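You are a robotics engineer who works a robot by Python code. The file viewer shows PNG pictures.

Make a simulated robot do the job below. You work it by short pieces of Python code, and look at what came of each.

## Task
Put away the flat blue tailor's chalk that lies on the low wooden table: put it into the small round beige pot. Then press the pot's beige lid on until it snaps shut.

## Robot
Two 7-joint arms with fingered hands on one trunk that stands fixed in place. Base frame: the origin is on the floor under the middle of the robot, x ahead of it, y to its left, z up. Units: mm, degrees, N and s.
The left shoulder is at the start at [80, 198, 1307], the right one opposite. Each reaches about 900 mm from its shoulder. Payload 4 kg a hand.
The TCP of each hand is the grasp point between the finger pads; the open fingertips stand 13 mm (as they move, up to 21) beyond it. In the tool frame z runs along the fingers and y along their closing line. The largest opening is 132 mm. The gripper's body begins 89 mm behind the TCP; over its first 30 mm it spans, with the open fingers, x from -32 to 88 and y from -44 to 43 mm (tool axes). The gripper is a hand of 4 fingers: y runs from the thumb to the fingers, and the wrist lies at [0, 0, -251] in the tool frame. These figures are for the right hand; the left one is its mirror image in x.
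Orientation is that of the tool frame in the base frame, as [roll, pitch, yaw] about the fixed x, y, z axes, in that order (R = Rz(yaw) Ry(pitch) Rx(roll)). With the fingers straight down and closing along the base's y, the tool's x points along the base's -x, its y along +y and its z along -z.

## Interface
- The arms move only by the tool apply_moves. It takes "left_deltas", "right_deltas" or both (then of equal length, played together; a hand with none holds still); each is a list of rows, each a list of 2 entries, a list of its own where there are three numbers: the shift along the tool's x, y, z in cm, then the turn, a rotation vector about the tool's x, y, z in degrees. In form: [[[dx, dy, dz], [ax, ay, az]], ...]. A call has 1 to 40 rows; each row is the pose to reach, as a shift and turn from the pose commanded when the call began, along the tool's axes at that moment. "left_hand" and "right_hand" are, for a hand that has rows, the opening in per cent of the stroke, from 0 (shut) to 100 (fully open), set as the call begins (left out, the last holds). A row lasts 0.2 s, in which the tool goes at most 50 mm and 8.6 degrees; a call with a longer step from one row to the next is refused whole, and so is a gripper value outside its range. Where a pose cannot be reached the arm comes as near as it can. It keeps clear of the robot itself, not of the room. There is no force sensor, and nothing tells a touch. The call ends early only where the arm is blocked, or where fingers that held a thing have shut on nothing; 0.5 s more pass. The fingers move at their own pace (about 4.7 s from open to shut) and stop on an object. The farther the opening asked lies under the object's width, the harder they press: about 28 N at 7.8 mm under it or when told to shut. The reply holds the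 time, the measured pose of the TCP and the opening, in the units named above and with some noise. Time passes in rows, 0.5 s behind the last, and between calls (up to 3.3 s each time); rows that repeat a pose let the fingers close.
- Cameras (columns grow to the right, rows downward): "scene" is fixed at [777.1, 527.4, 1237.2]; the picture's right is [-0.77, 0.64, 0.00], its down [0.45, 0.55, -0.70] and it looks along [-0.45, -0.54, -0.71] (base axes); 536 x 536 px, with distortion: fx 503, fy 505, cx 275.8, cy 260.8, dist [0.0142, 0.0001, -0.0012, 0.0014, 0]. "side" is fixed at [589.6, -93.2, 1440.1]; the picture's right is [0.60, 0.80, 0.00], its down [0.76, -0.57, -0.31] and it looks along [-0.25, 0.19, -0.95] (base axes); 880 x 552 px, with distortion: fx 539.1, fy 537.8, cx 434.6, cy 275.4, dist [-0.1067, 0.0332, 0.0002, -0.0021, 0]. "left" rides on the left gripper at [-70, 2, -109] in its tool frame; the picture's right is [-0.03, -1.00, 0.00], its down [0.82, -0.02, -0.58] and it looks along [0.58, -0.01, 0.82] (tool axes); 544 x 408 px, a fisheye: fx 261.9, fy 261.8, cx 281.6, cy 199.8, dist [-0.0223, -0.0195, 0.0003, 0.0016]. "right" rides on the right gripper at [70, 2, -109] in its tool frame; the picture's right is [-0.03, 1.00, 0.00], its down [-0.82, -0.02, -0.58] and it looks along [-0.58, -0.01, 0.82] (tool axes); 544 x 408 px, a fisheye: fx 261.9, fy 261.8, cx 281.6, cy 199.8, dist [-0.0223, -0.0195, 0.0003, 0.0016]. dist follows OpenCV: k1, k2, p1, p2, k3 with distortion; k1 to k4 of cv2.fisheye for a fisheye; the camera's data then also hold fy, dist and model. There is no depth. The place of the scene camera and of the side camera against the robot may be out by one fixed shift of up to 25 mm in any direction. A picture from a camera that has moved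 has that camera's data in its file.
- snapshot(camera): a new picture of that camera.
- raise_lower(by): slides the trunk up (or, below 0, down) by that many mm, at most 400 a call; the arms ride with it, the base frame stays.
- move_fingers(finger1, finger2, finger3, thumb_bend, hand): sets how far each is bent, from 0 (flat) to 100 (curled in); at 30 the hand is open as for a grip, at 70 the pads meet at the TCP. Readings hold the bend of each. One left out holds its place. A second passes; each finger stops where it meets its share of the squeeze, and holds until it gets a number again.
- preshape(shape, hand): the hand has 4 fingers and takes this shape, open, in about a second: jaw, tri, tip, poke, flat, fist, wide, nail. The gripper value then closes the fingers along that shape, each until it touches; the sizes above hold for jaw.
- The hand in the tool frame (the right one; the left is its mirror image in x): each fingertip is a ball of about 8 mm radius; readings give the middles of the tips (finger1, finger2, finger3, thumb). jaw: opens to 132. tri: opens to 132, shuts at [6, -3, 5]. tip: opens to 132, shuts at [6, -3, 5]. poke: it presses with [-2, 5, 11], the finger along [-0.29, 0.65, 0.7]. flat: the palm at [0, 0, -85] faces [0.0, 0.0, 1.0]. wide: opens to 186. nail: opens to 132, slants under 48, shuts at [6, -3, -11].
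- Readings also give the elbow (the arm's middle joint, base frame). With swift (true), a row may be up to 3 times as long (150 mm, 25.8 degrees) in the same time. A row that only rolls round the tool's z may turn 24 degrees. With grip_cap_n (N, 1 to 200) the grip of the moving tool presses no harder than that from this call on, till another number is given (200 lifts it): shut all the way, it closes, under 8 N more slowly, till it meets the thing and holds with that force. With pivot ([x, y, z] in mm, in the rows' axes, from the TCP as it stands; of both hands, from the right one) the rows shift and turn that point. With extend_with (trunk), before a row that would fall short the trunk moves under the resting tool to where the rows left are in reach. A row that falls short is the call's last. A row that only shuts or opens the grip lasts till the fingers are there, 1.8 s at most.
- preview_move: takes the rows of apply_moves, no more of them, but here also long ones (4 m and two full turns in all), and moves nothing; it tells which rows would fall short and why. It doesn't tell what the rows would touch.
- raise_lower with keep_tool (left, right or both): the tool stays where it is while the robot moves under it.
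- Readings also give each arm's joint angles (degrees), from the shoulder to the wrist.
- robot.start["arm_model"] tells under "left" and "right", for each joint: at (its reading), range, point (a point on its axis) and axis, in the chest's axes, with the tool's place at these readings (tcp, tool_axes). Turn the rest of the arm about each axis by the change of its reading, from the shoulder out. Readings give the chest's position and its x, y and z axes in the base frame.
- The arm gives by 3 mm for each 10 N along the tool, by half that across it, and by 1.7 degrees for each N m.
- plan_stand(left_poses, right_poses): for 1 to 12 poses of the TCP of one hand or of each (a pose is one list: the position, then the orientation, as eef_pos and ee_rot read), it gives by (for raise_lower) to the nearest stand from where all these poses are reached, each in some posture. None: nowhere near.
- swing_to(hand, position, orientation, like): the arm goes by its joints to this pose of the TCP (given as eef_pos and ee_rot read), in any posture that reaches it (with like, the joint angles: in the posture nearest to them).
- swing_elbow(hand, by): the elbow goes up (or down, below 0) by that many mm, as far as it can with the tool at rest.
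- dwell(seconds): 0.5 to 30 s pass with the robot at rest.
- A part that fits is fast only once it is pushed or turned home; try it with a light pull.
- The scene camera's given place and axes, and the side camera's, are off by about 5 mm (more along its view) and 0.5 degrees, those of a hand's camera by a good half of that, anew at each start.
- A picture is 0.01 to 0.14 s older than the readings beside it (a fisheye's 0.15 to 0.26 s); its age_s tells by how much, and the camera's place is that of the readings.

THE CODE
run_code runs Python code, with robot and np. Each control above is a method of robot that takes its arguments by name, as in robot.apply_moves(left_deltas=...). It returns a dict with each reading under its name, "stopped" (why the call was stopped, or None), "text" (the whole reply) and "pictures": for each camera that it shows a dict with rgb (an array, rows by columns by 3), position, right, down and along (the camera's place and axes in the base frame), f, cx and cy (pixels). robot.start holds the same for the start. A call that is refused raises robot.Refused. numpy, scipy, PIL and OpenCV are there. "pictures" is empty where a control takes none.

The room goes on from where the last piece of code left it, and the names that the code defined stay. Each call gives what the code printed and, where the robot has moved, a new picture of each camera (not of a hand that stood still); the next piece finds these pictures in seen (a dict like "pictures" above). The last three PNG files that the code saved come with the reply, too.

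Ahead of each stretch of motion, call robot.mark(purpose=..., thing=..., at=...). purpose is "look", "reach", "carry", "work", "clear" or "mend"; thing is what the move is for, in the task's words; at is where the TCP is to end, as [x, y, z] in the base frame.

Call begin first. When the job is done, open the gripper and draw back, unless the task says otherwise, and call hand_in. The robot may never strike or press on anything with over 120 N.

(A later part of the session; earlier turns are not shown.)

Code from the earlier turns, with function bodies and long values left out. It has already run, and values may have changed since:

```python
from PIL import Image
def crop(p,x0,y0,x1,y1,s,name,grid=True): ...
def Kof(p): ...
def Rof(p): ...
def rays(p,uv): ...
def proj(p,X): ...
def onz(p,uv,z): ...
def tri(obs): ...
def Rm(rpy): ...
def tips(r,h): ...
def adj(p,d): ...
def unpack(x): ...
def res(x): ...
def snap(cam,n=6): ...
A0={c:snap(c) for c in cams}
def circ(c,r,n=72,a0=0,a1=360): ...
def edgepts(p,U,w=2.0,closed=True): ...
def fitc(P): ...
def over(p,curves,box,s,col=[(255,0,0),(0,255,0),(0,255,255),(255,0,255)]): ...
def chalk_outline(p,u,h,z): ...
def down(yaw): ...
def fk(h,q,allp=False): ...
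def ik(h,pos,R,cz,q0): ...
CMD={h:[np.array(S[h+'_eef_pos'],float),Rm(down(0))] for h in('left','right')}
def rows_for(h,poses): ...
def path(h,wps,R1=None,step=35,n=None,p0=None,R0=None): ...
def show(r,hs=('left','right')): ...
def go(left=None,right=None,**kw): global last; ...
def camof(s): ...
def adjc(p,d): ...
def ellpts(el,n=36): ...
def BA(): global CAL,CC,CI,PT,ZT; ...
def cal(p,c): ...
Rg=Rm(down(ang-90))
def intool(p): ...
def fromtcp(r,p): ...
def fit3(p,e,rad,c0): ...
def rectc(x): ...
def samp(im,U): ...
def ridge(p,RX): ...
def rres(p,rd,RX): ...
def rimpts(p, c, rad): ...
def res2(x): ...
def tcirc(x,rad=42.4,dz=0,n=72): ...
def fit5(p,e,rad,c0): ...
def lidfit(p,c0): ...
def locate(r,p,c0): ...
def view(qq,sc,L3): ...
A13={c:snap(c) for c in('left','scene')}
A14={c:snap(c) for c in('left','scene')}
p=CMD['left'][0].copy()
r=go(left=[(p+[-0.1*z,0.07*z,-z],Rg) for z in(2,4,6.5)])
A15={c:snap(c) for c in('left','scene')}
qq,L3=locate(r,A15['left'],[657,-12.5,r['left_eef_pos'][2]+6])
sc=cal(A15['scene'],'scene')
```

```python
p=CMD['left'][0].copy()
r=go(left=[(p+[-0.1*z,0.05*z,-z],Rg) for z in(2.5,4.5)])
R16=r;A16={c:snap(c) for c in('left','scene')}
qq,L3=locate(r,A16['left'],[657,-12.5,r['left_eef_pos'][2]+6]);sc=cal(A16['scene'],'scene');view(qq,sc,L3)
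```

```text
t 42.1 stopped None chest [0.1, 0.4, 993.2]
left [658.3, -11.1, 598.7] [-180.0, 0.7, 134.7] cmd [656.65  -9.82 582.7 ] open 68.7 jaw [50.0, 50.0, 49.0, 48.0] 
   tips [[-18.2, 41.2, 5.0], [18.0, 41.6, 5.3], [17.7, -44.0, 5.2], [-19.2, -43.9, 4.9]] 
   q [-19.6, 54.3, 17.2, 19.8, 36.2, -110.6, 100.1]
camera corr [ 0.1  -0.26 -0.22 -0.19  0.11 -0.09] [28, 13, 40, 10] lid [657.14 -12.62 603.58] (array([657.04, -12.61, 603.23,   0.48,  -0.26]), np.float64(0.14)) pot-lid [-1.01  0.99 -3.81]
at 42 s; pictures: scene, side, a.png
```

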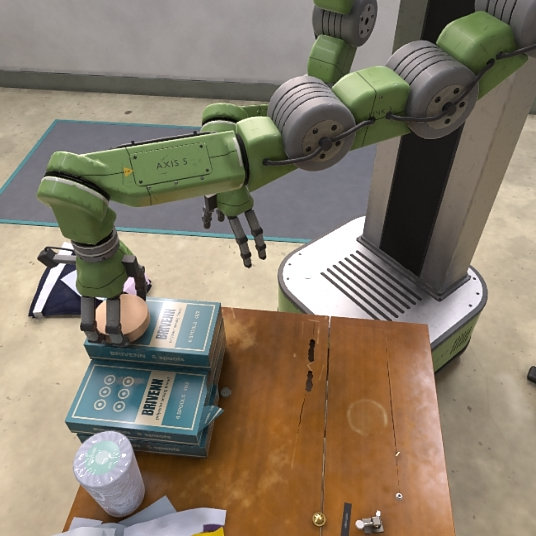

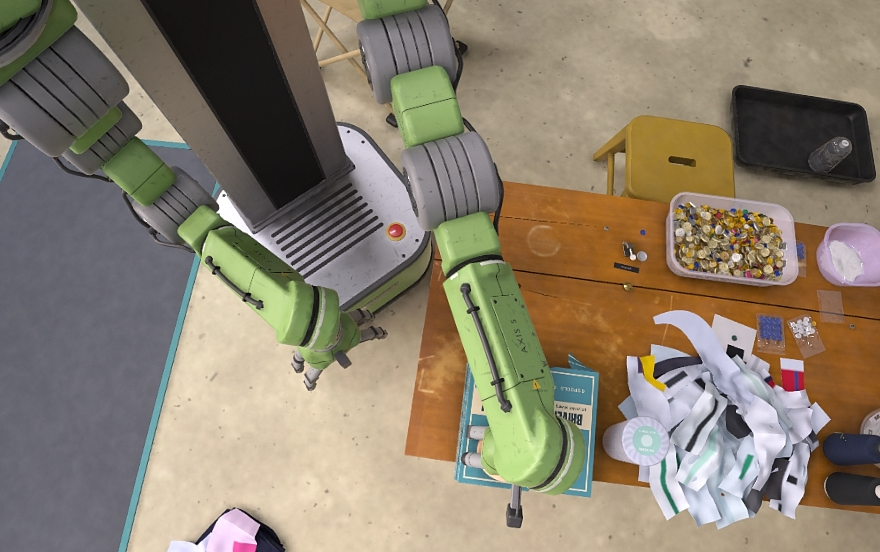

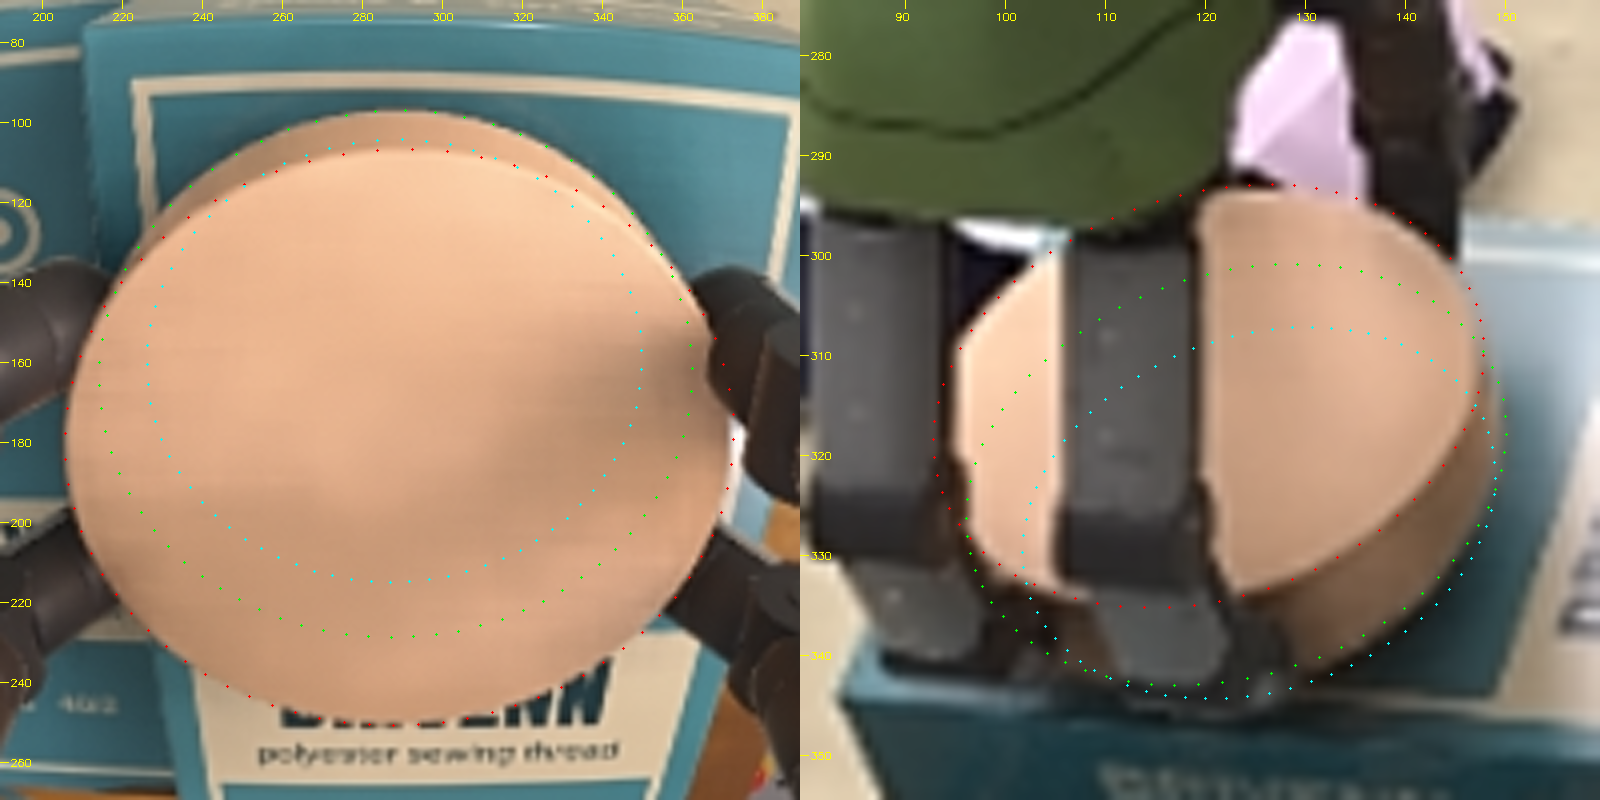

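```python
robot.mark(purpose='work',thing="pot's beige lid",at=[657.7,-10.6,610.0])
r=go(left=path('left',[[657.7,-10.6,610.5]],n=6))
R17=r;A17={c:snap(c) for c in('left','scene')}
qq,L3=locate(r,A17['left'],[657,-12.5,r['left_eef_pos'][2]+5]);sc=cal(A17['scene'],'scene');view(qq,sc,L3)
g=lambda a:(255*(a/255.)**0.6).astype(np.uint8)
Image.fromarray(g(np.hstack([crop(A['scene'],90,295,160,355,8,None) for A in(A13,A16,A17)]))).save('b.png')
```

```text
t 43.5 stopped None chest [2.3, -1.4, 994.6]
left [657.2, -10.5, 610.5] [-180.0, 0.1, 134.7] cmd [657.7 -10.6 610.5] open 68.8 jaw [50.0, 50.0, 49.0, 48.0] 
   tips [[-18.2, 41.2, 5.0], [18.0, 41.6, 5.3], [17.7, -44.0, 5.2], [-19.2, -43.9, 4.9]] 
   q [-19.9, 52.9, 21.4, 19.0, 37.7, -114.0, 102.2]
camera corr [-0.52 -1.38 -1.97 -0.18  0.14 -0.11] [40, 14, 40, 11] lid [655.43 -13.18 613.1 ] (array([655.29, -13.09, 612.46,   0.67,  -0.33]), np.float64(0.16)) pot-lid [  0.7    1.55 -13.33]
at 44 s; pictures: scene, left, side, a.png, b.png
```

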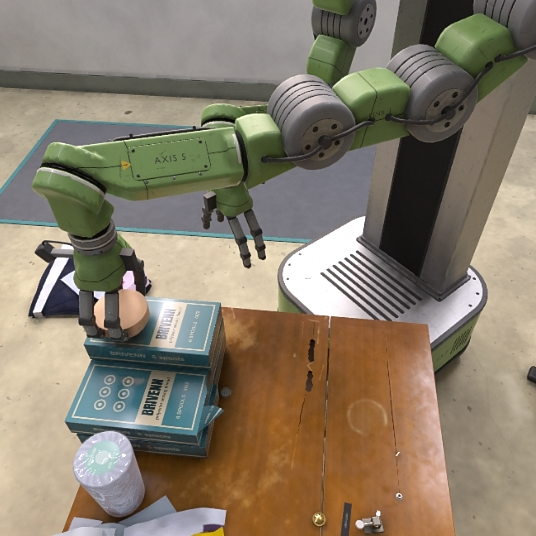

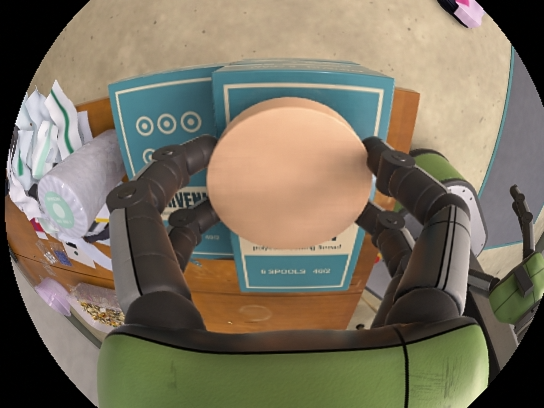

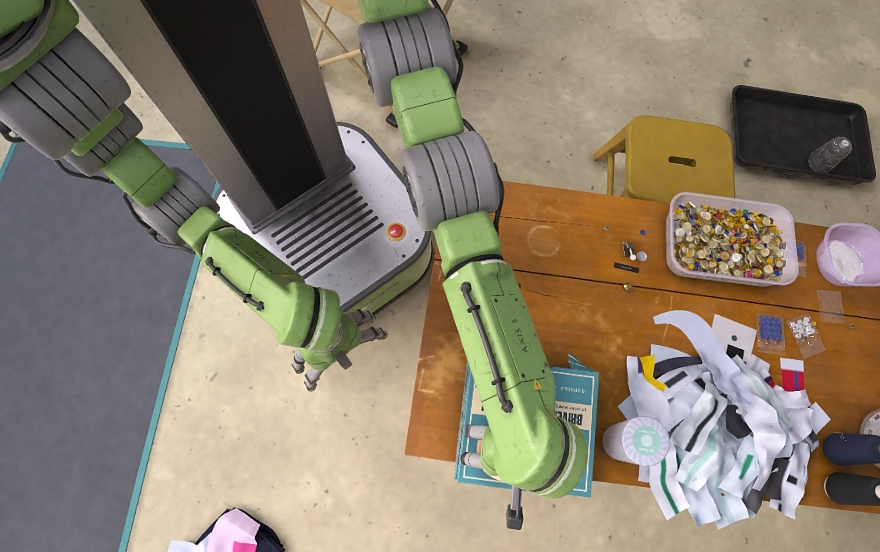

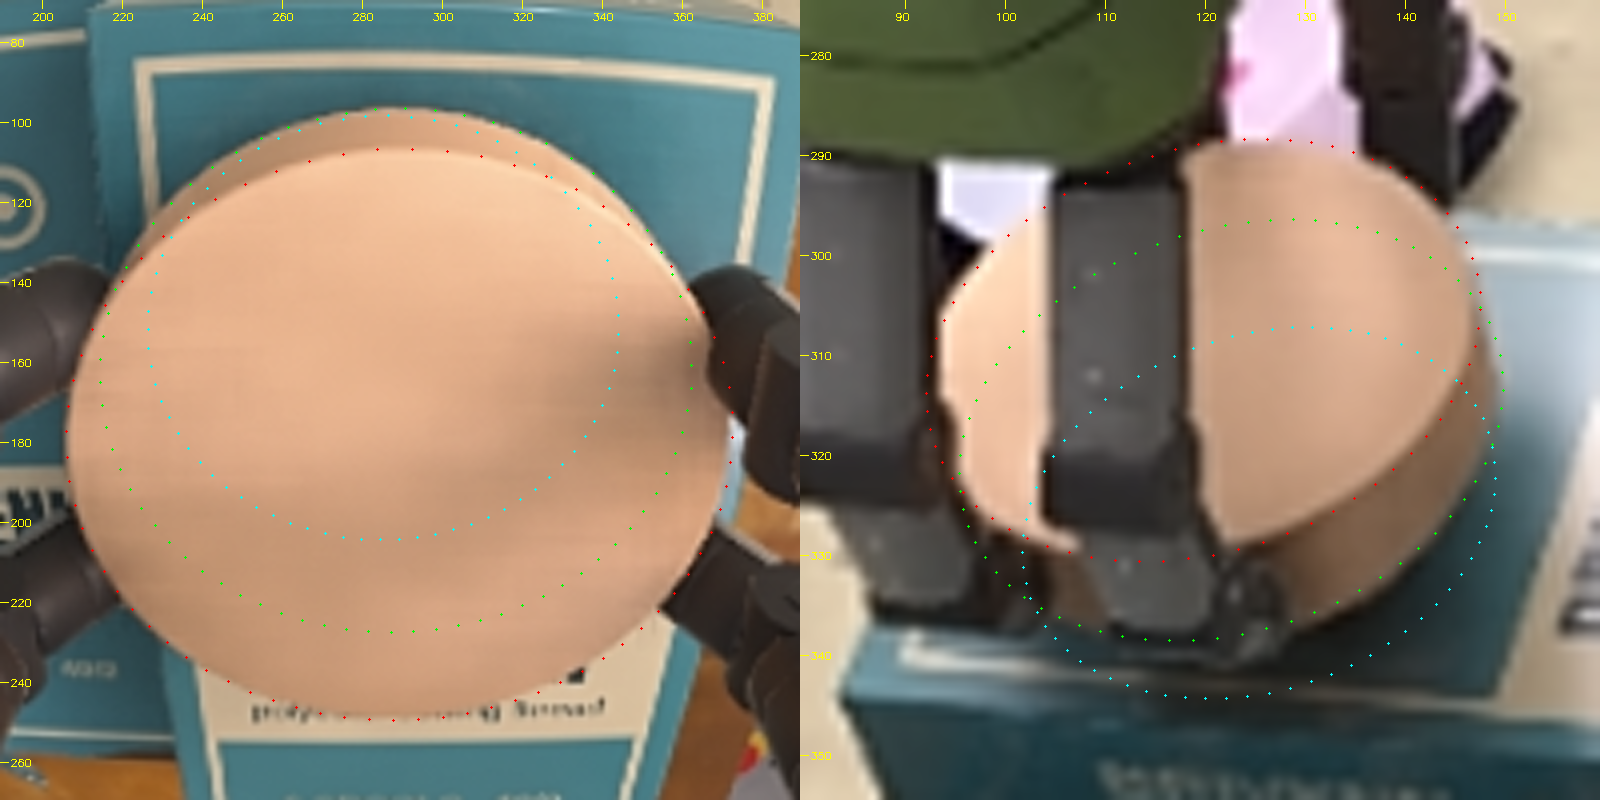

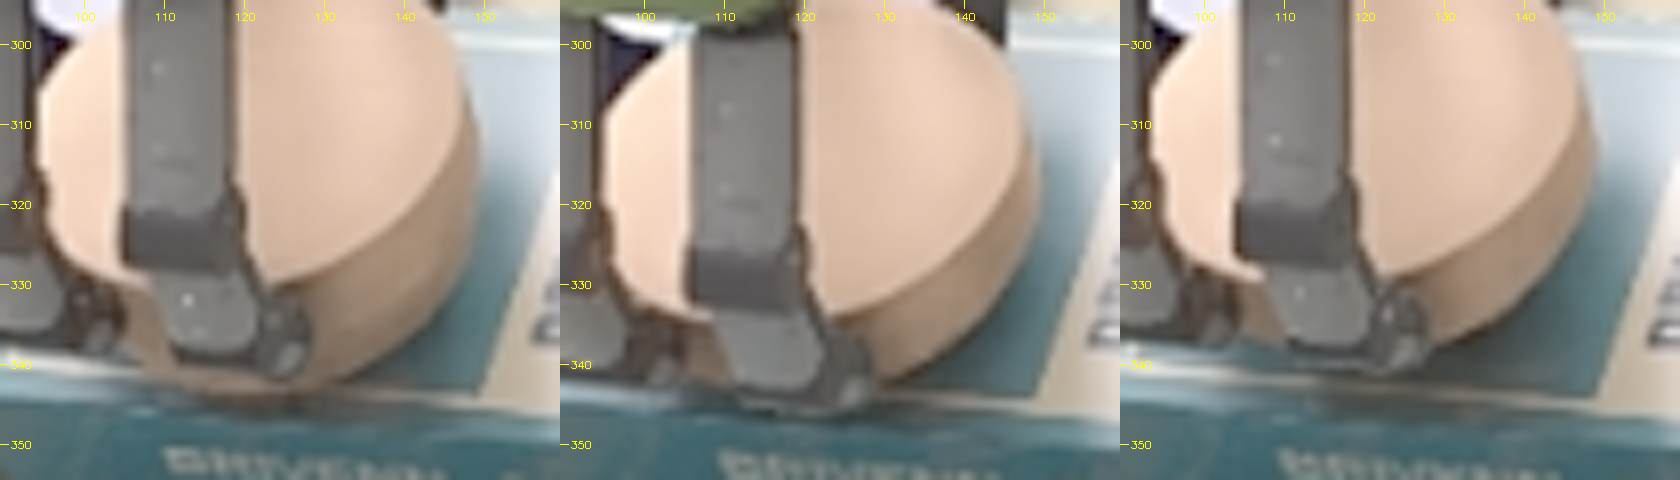

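```python
robot.mark(purpose='carry',thing="small round beige pot",at=[657.7,-10.4,598.0])
r=go(left=path('left',[[657.7,-10.4,598.0]],n=4))
end=[560,90,680]
robot.mark(purpose='clear',thing="pot's beige lid",at=end)
r=go(left=[(CMD['left'][0],Rg)],left_hand=104/1.32)
assert r['left_opening']>95
p=CMD['left'][0].copy()
ps=path('left',[[p[0],p[1],635],[635,12,668],end],n=10)
pv=robot.preview_move(left_deltas=rows_for('left',ps))['text'];print(pv)
assert 'every row is in reach' in pv
r=go(left=ps)
A18={c:snap(c) for c in('left','scene','side')}
for c in('scene','side'):
    q=cal(A18[c],c);e,_=edgepts(q,proj(q,circ([656,-12.5,603],42.2)),2);print(c,fitc(onz(q,e,603)))
Image.fromarray(np.hstack([crop(A18['scene'],80,275,170,365,8,None),crop(A18['side'],460,405,550,495,8,None)])).save('a.png')
Image.fromarray(np.vstack([crop(A0['side'],390,160,880,540,2,None,False),crop(A18['side'],390,160,880,540,2,None,False)])).save('b.png')
```

```text
t 44.6 stopped None chest [2.0, -1.3, 994.6]
left [657.4, -11.4, 598.6] [-180.0, 0.0, 134.7] cmd [657.7 -10.4 598. ] open 68.8 jaw [50.0, 50.0, 49.0, 48.0] 
   tips [[-18.2, 41.2, 5.0], [18.0, 41.6, 5.3], [17.7, -44.0, 5.2], [-19.2, -43.9, 4.9]] 
   q [-19.9, 53.7, 19.0, 19.0, 36.5, -111.8, 101.0]
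t 46.1 stopped None chest [2.2, -1.4, 994.6]
left [657.5, -11.1, 598.0] [-179.9, 0.0, 134.7] cmd [657.7 -10.4 598. ] open 104.0 jaw [39.0, 38.0, 39.0, 39.0] 
   tips [[-18.6, 59.9, 5.8], [18.4, 59.8, 6.2], [18.4, -59.9, 5.2], [-19.2, -59.7, 5.3]] 
   q [-19.9, 53.6, 18.9, 19.0, 36.5, -111.6, 100.9]
every row is in reach
left fingertips at the last pose, as now bent (base frame): [[614.0, 119.0, 675.0], [589.0, 145.0, 674.0], [504.0, 60.0, 674.0], [530.0, 34.0, 675.0]]
t 48.7 stopped None chest [0.6, -0.3, 996.5]
left [559.3, 90.0, 680.4] [179.8, 0.1, 134.7] cmd [560.  90. 680.] open 104.1 jaw [39.0, 38.0, 39.0, 39.0] 
   tips [[-18.6, 59.9, 5.8], [18.4, 59.8, 6.2], [17.5, -59.5, 4.1], [-19.2, -59.7, 5.3]] 
   q [-12.7, 7.8, 76.1, 28.7, 59.6, -147.4, 117.1]
scene (array([656.07, -13.89,  42.29]), np.float64(0.2624476621938143))
side (array([656.2 , -13.63,  42.75]), np.float64(0.23390036057275765))
at 49 s; pictures: scene, left, side, a.png, b.png
```

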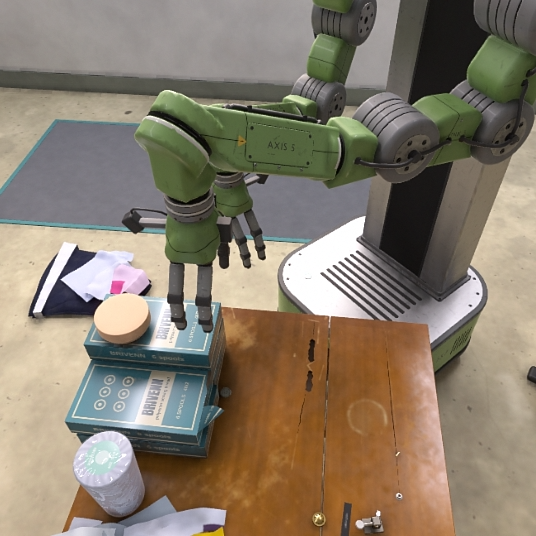

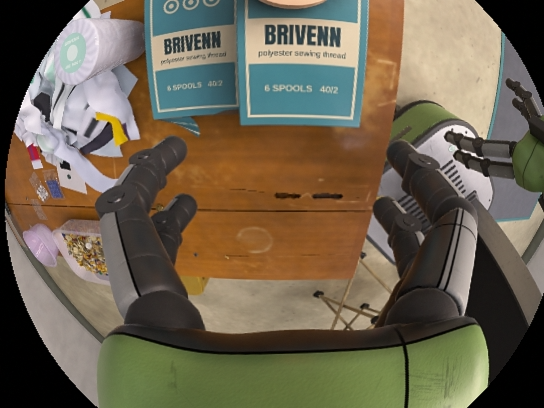

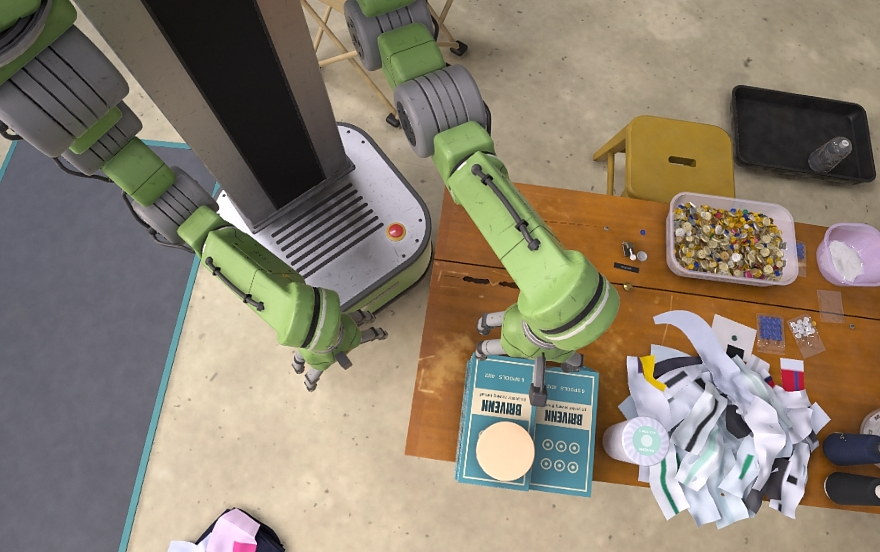

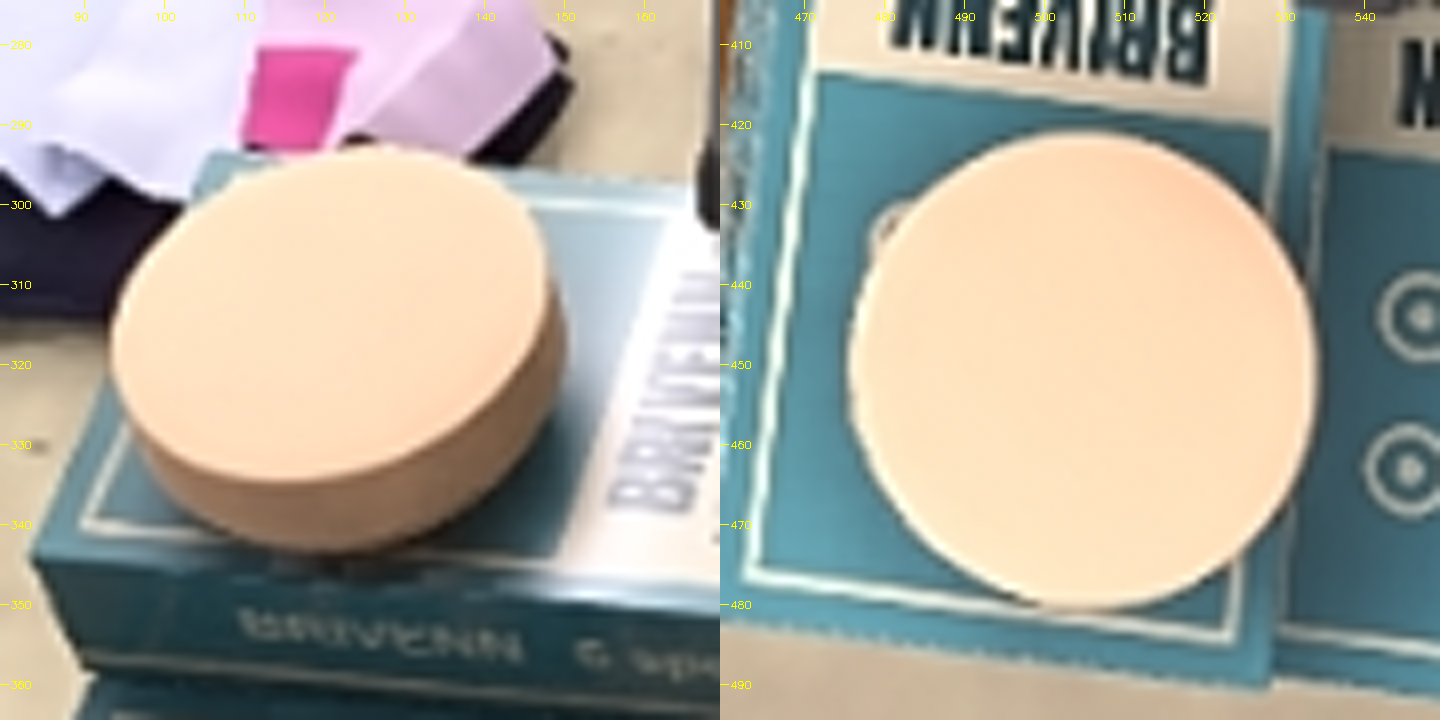

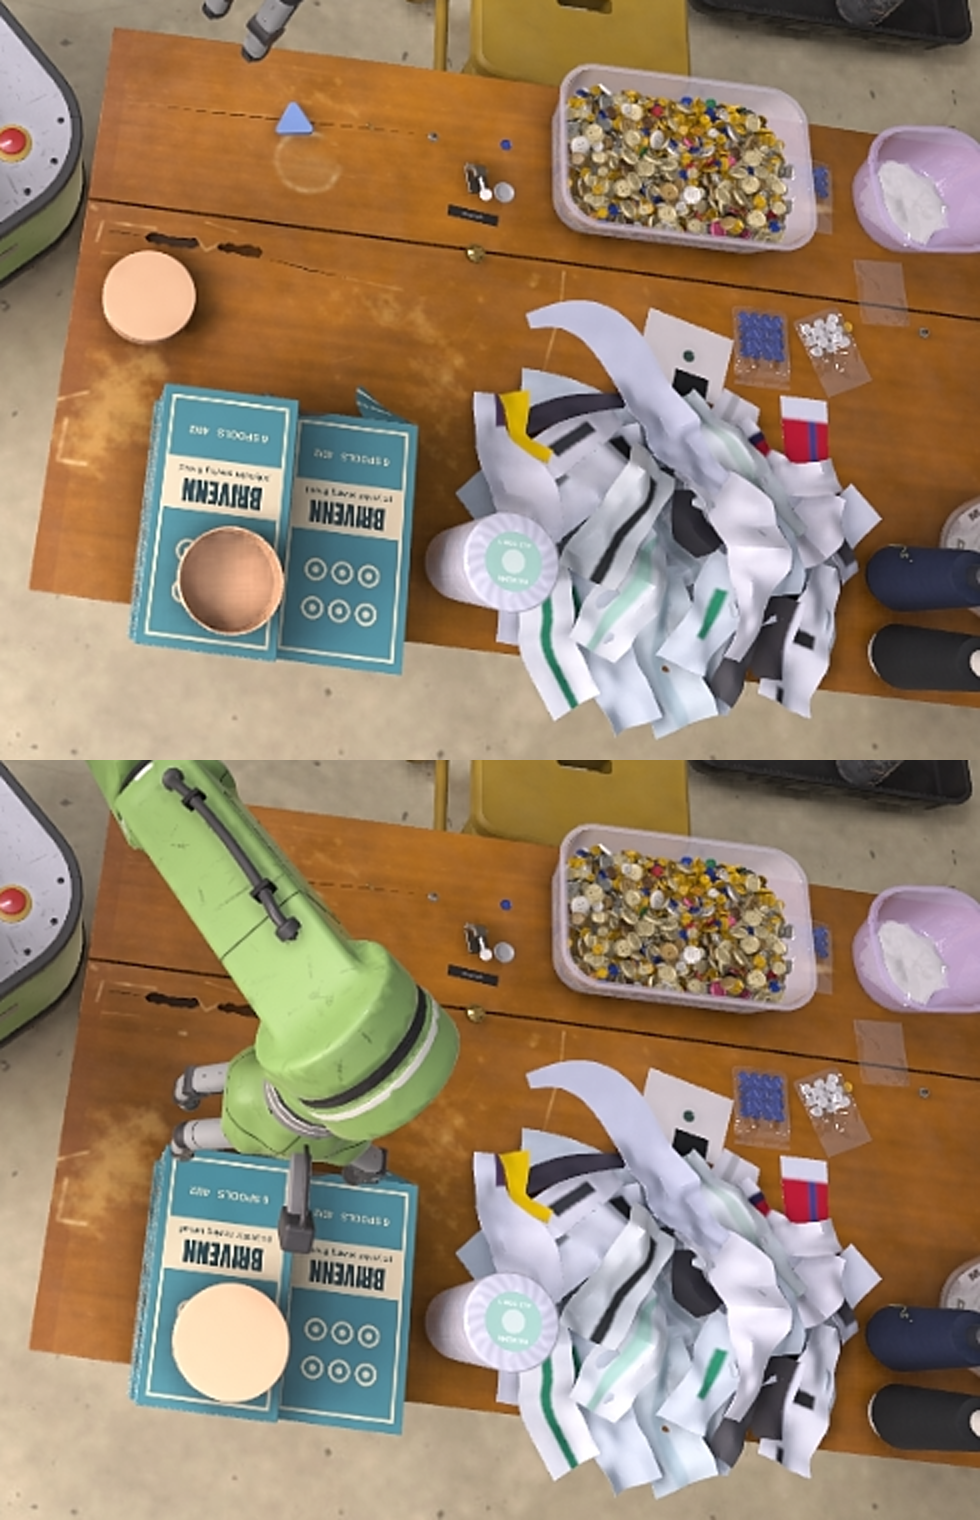

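Request:
hand_in()

```text
Handed in.
```

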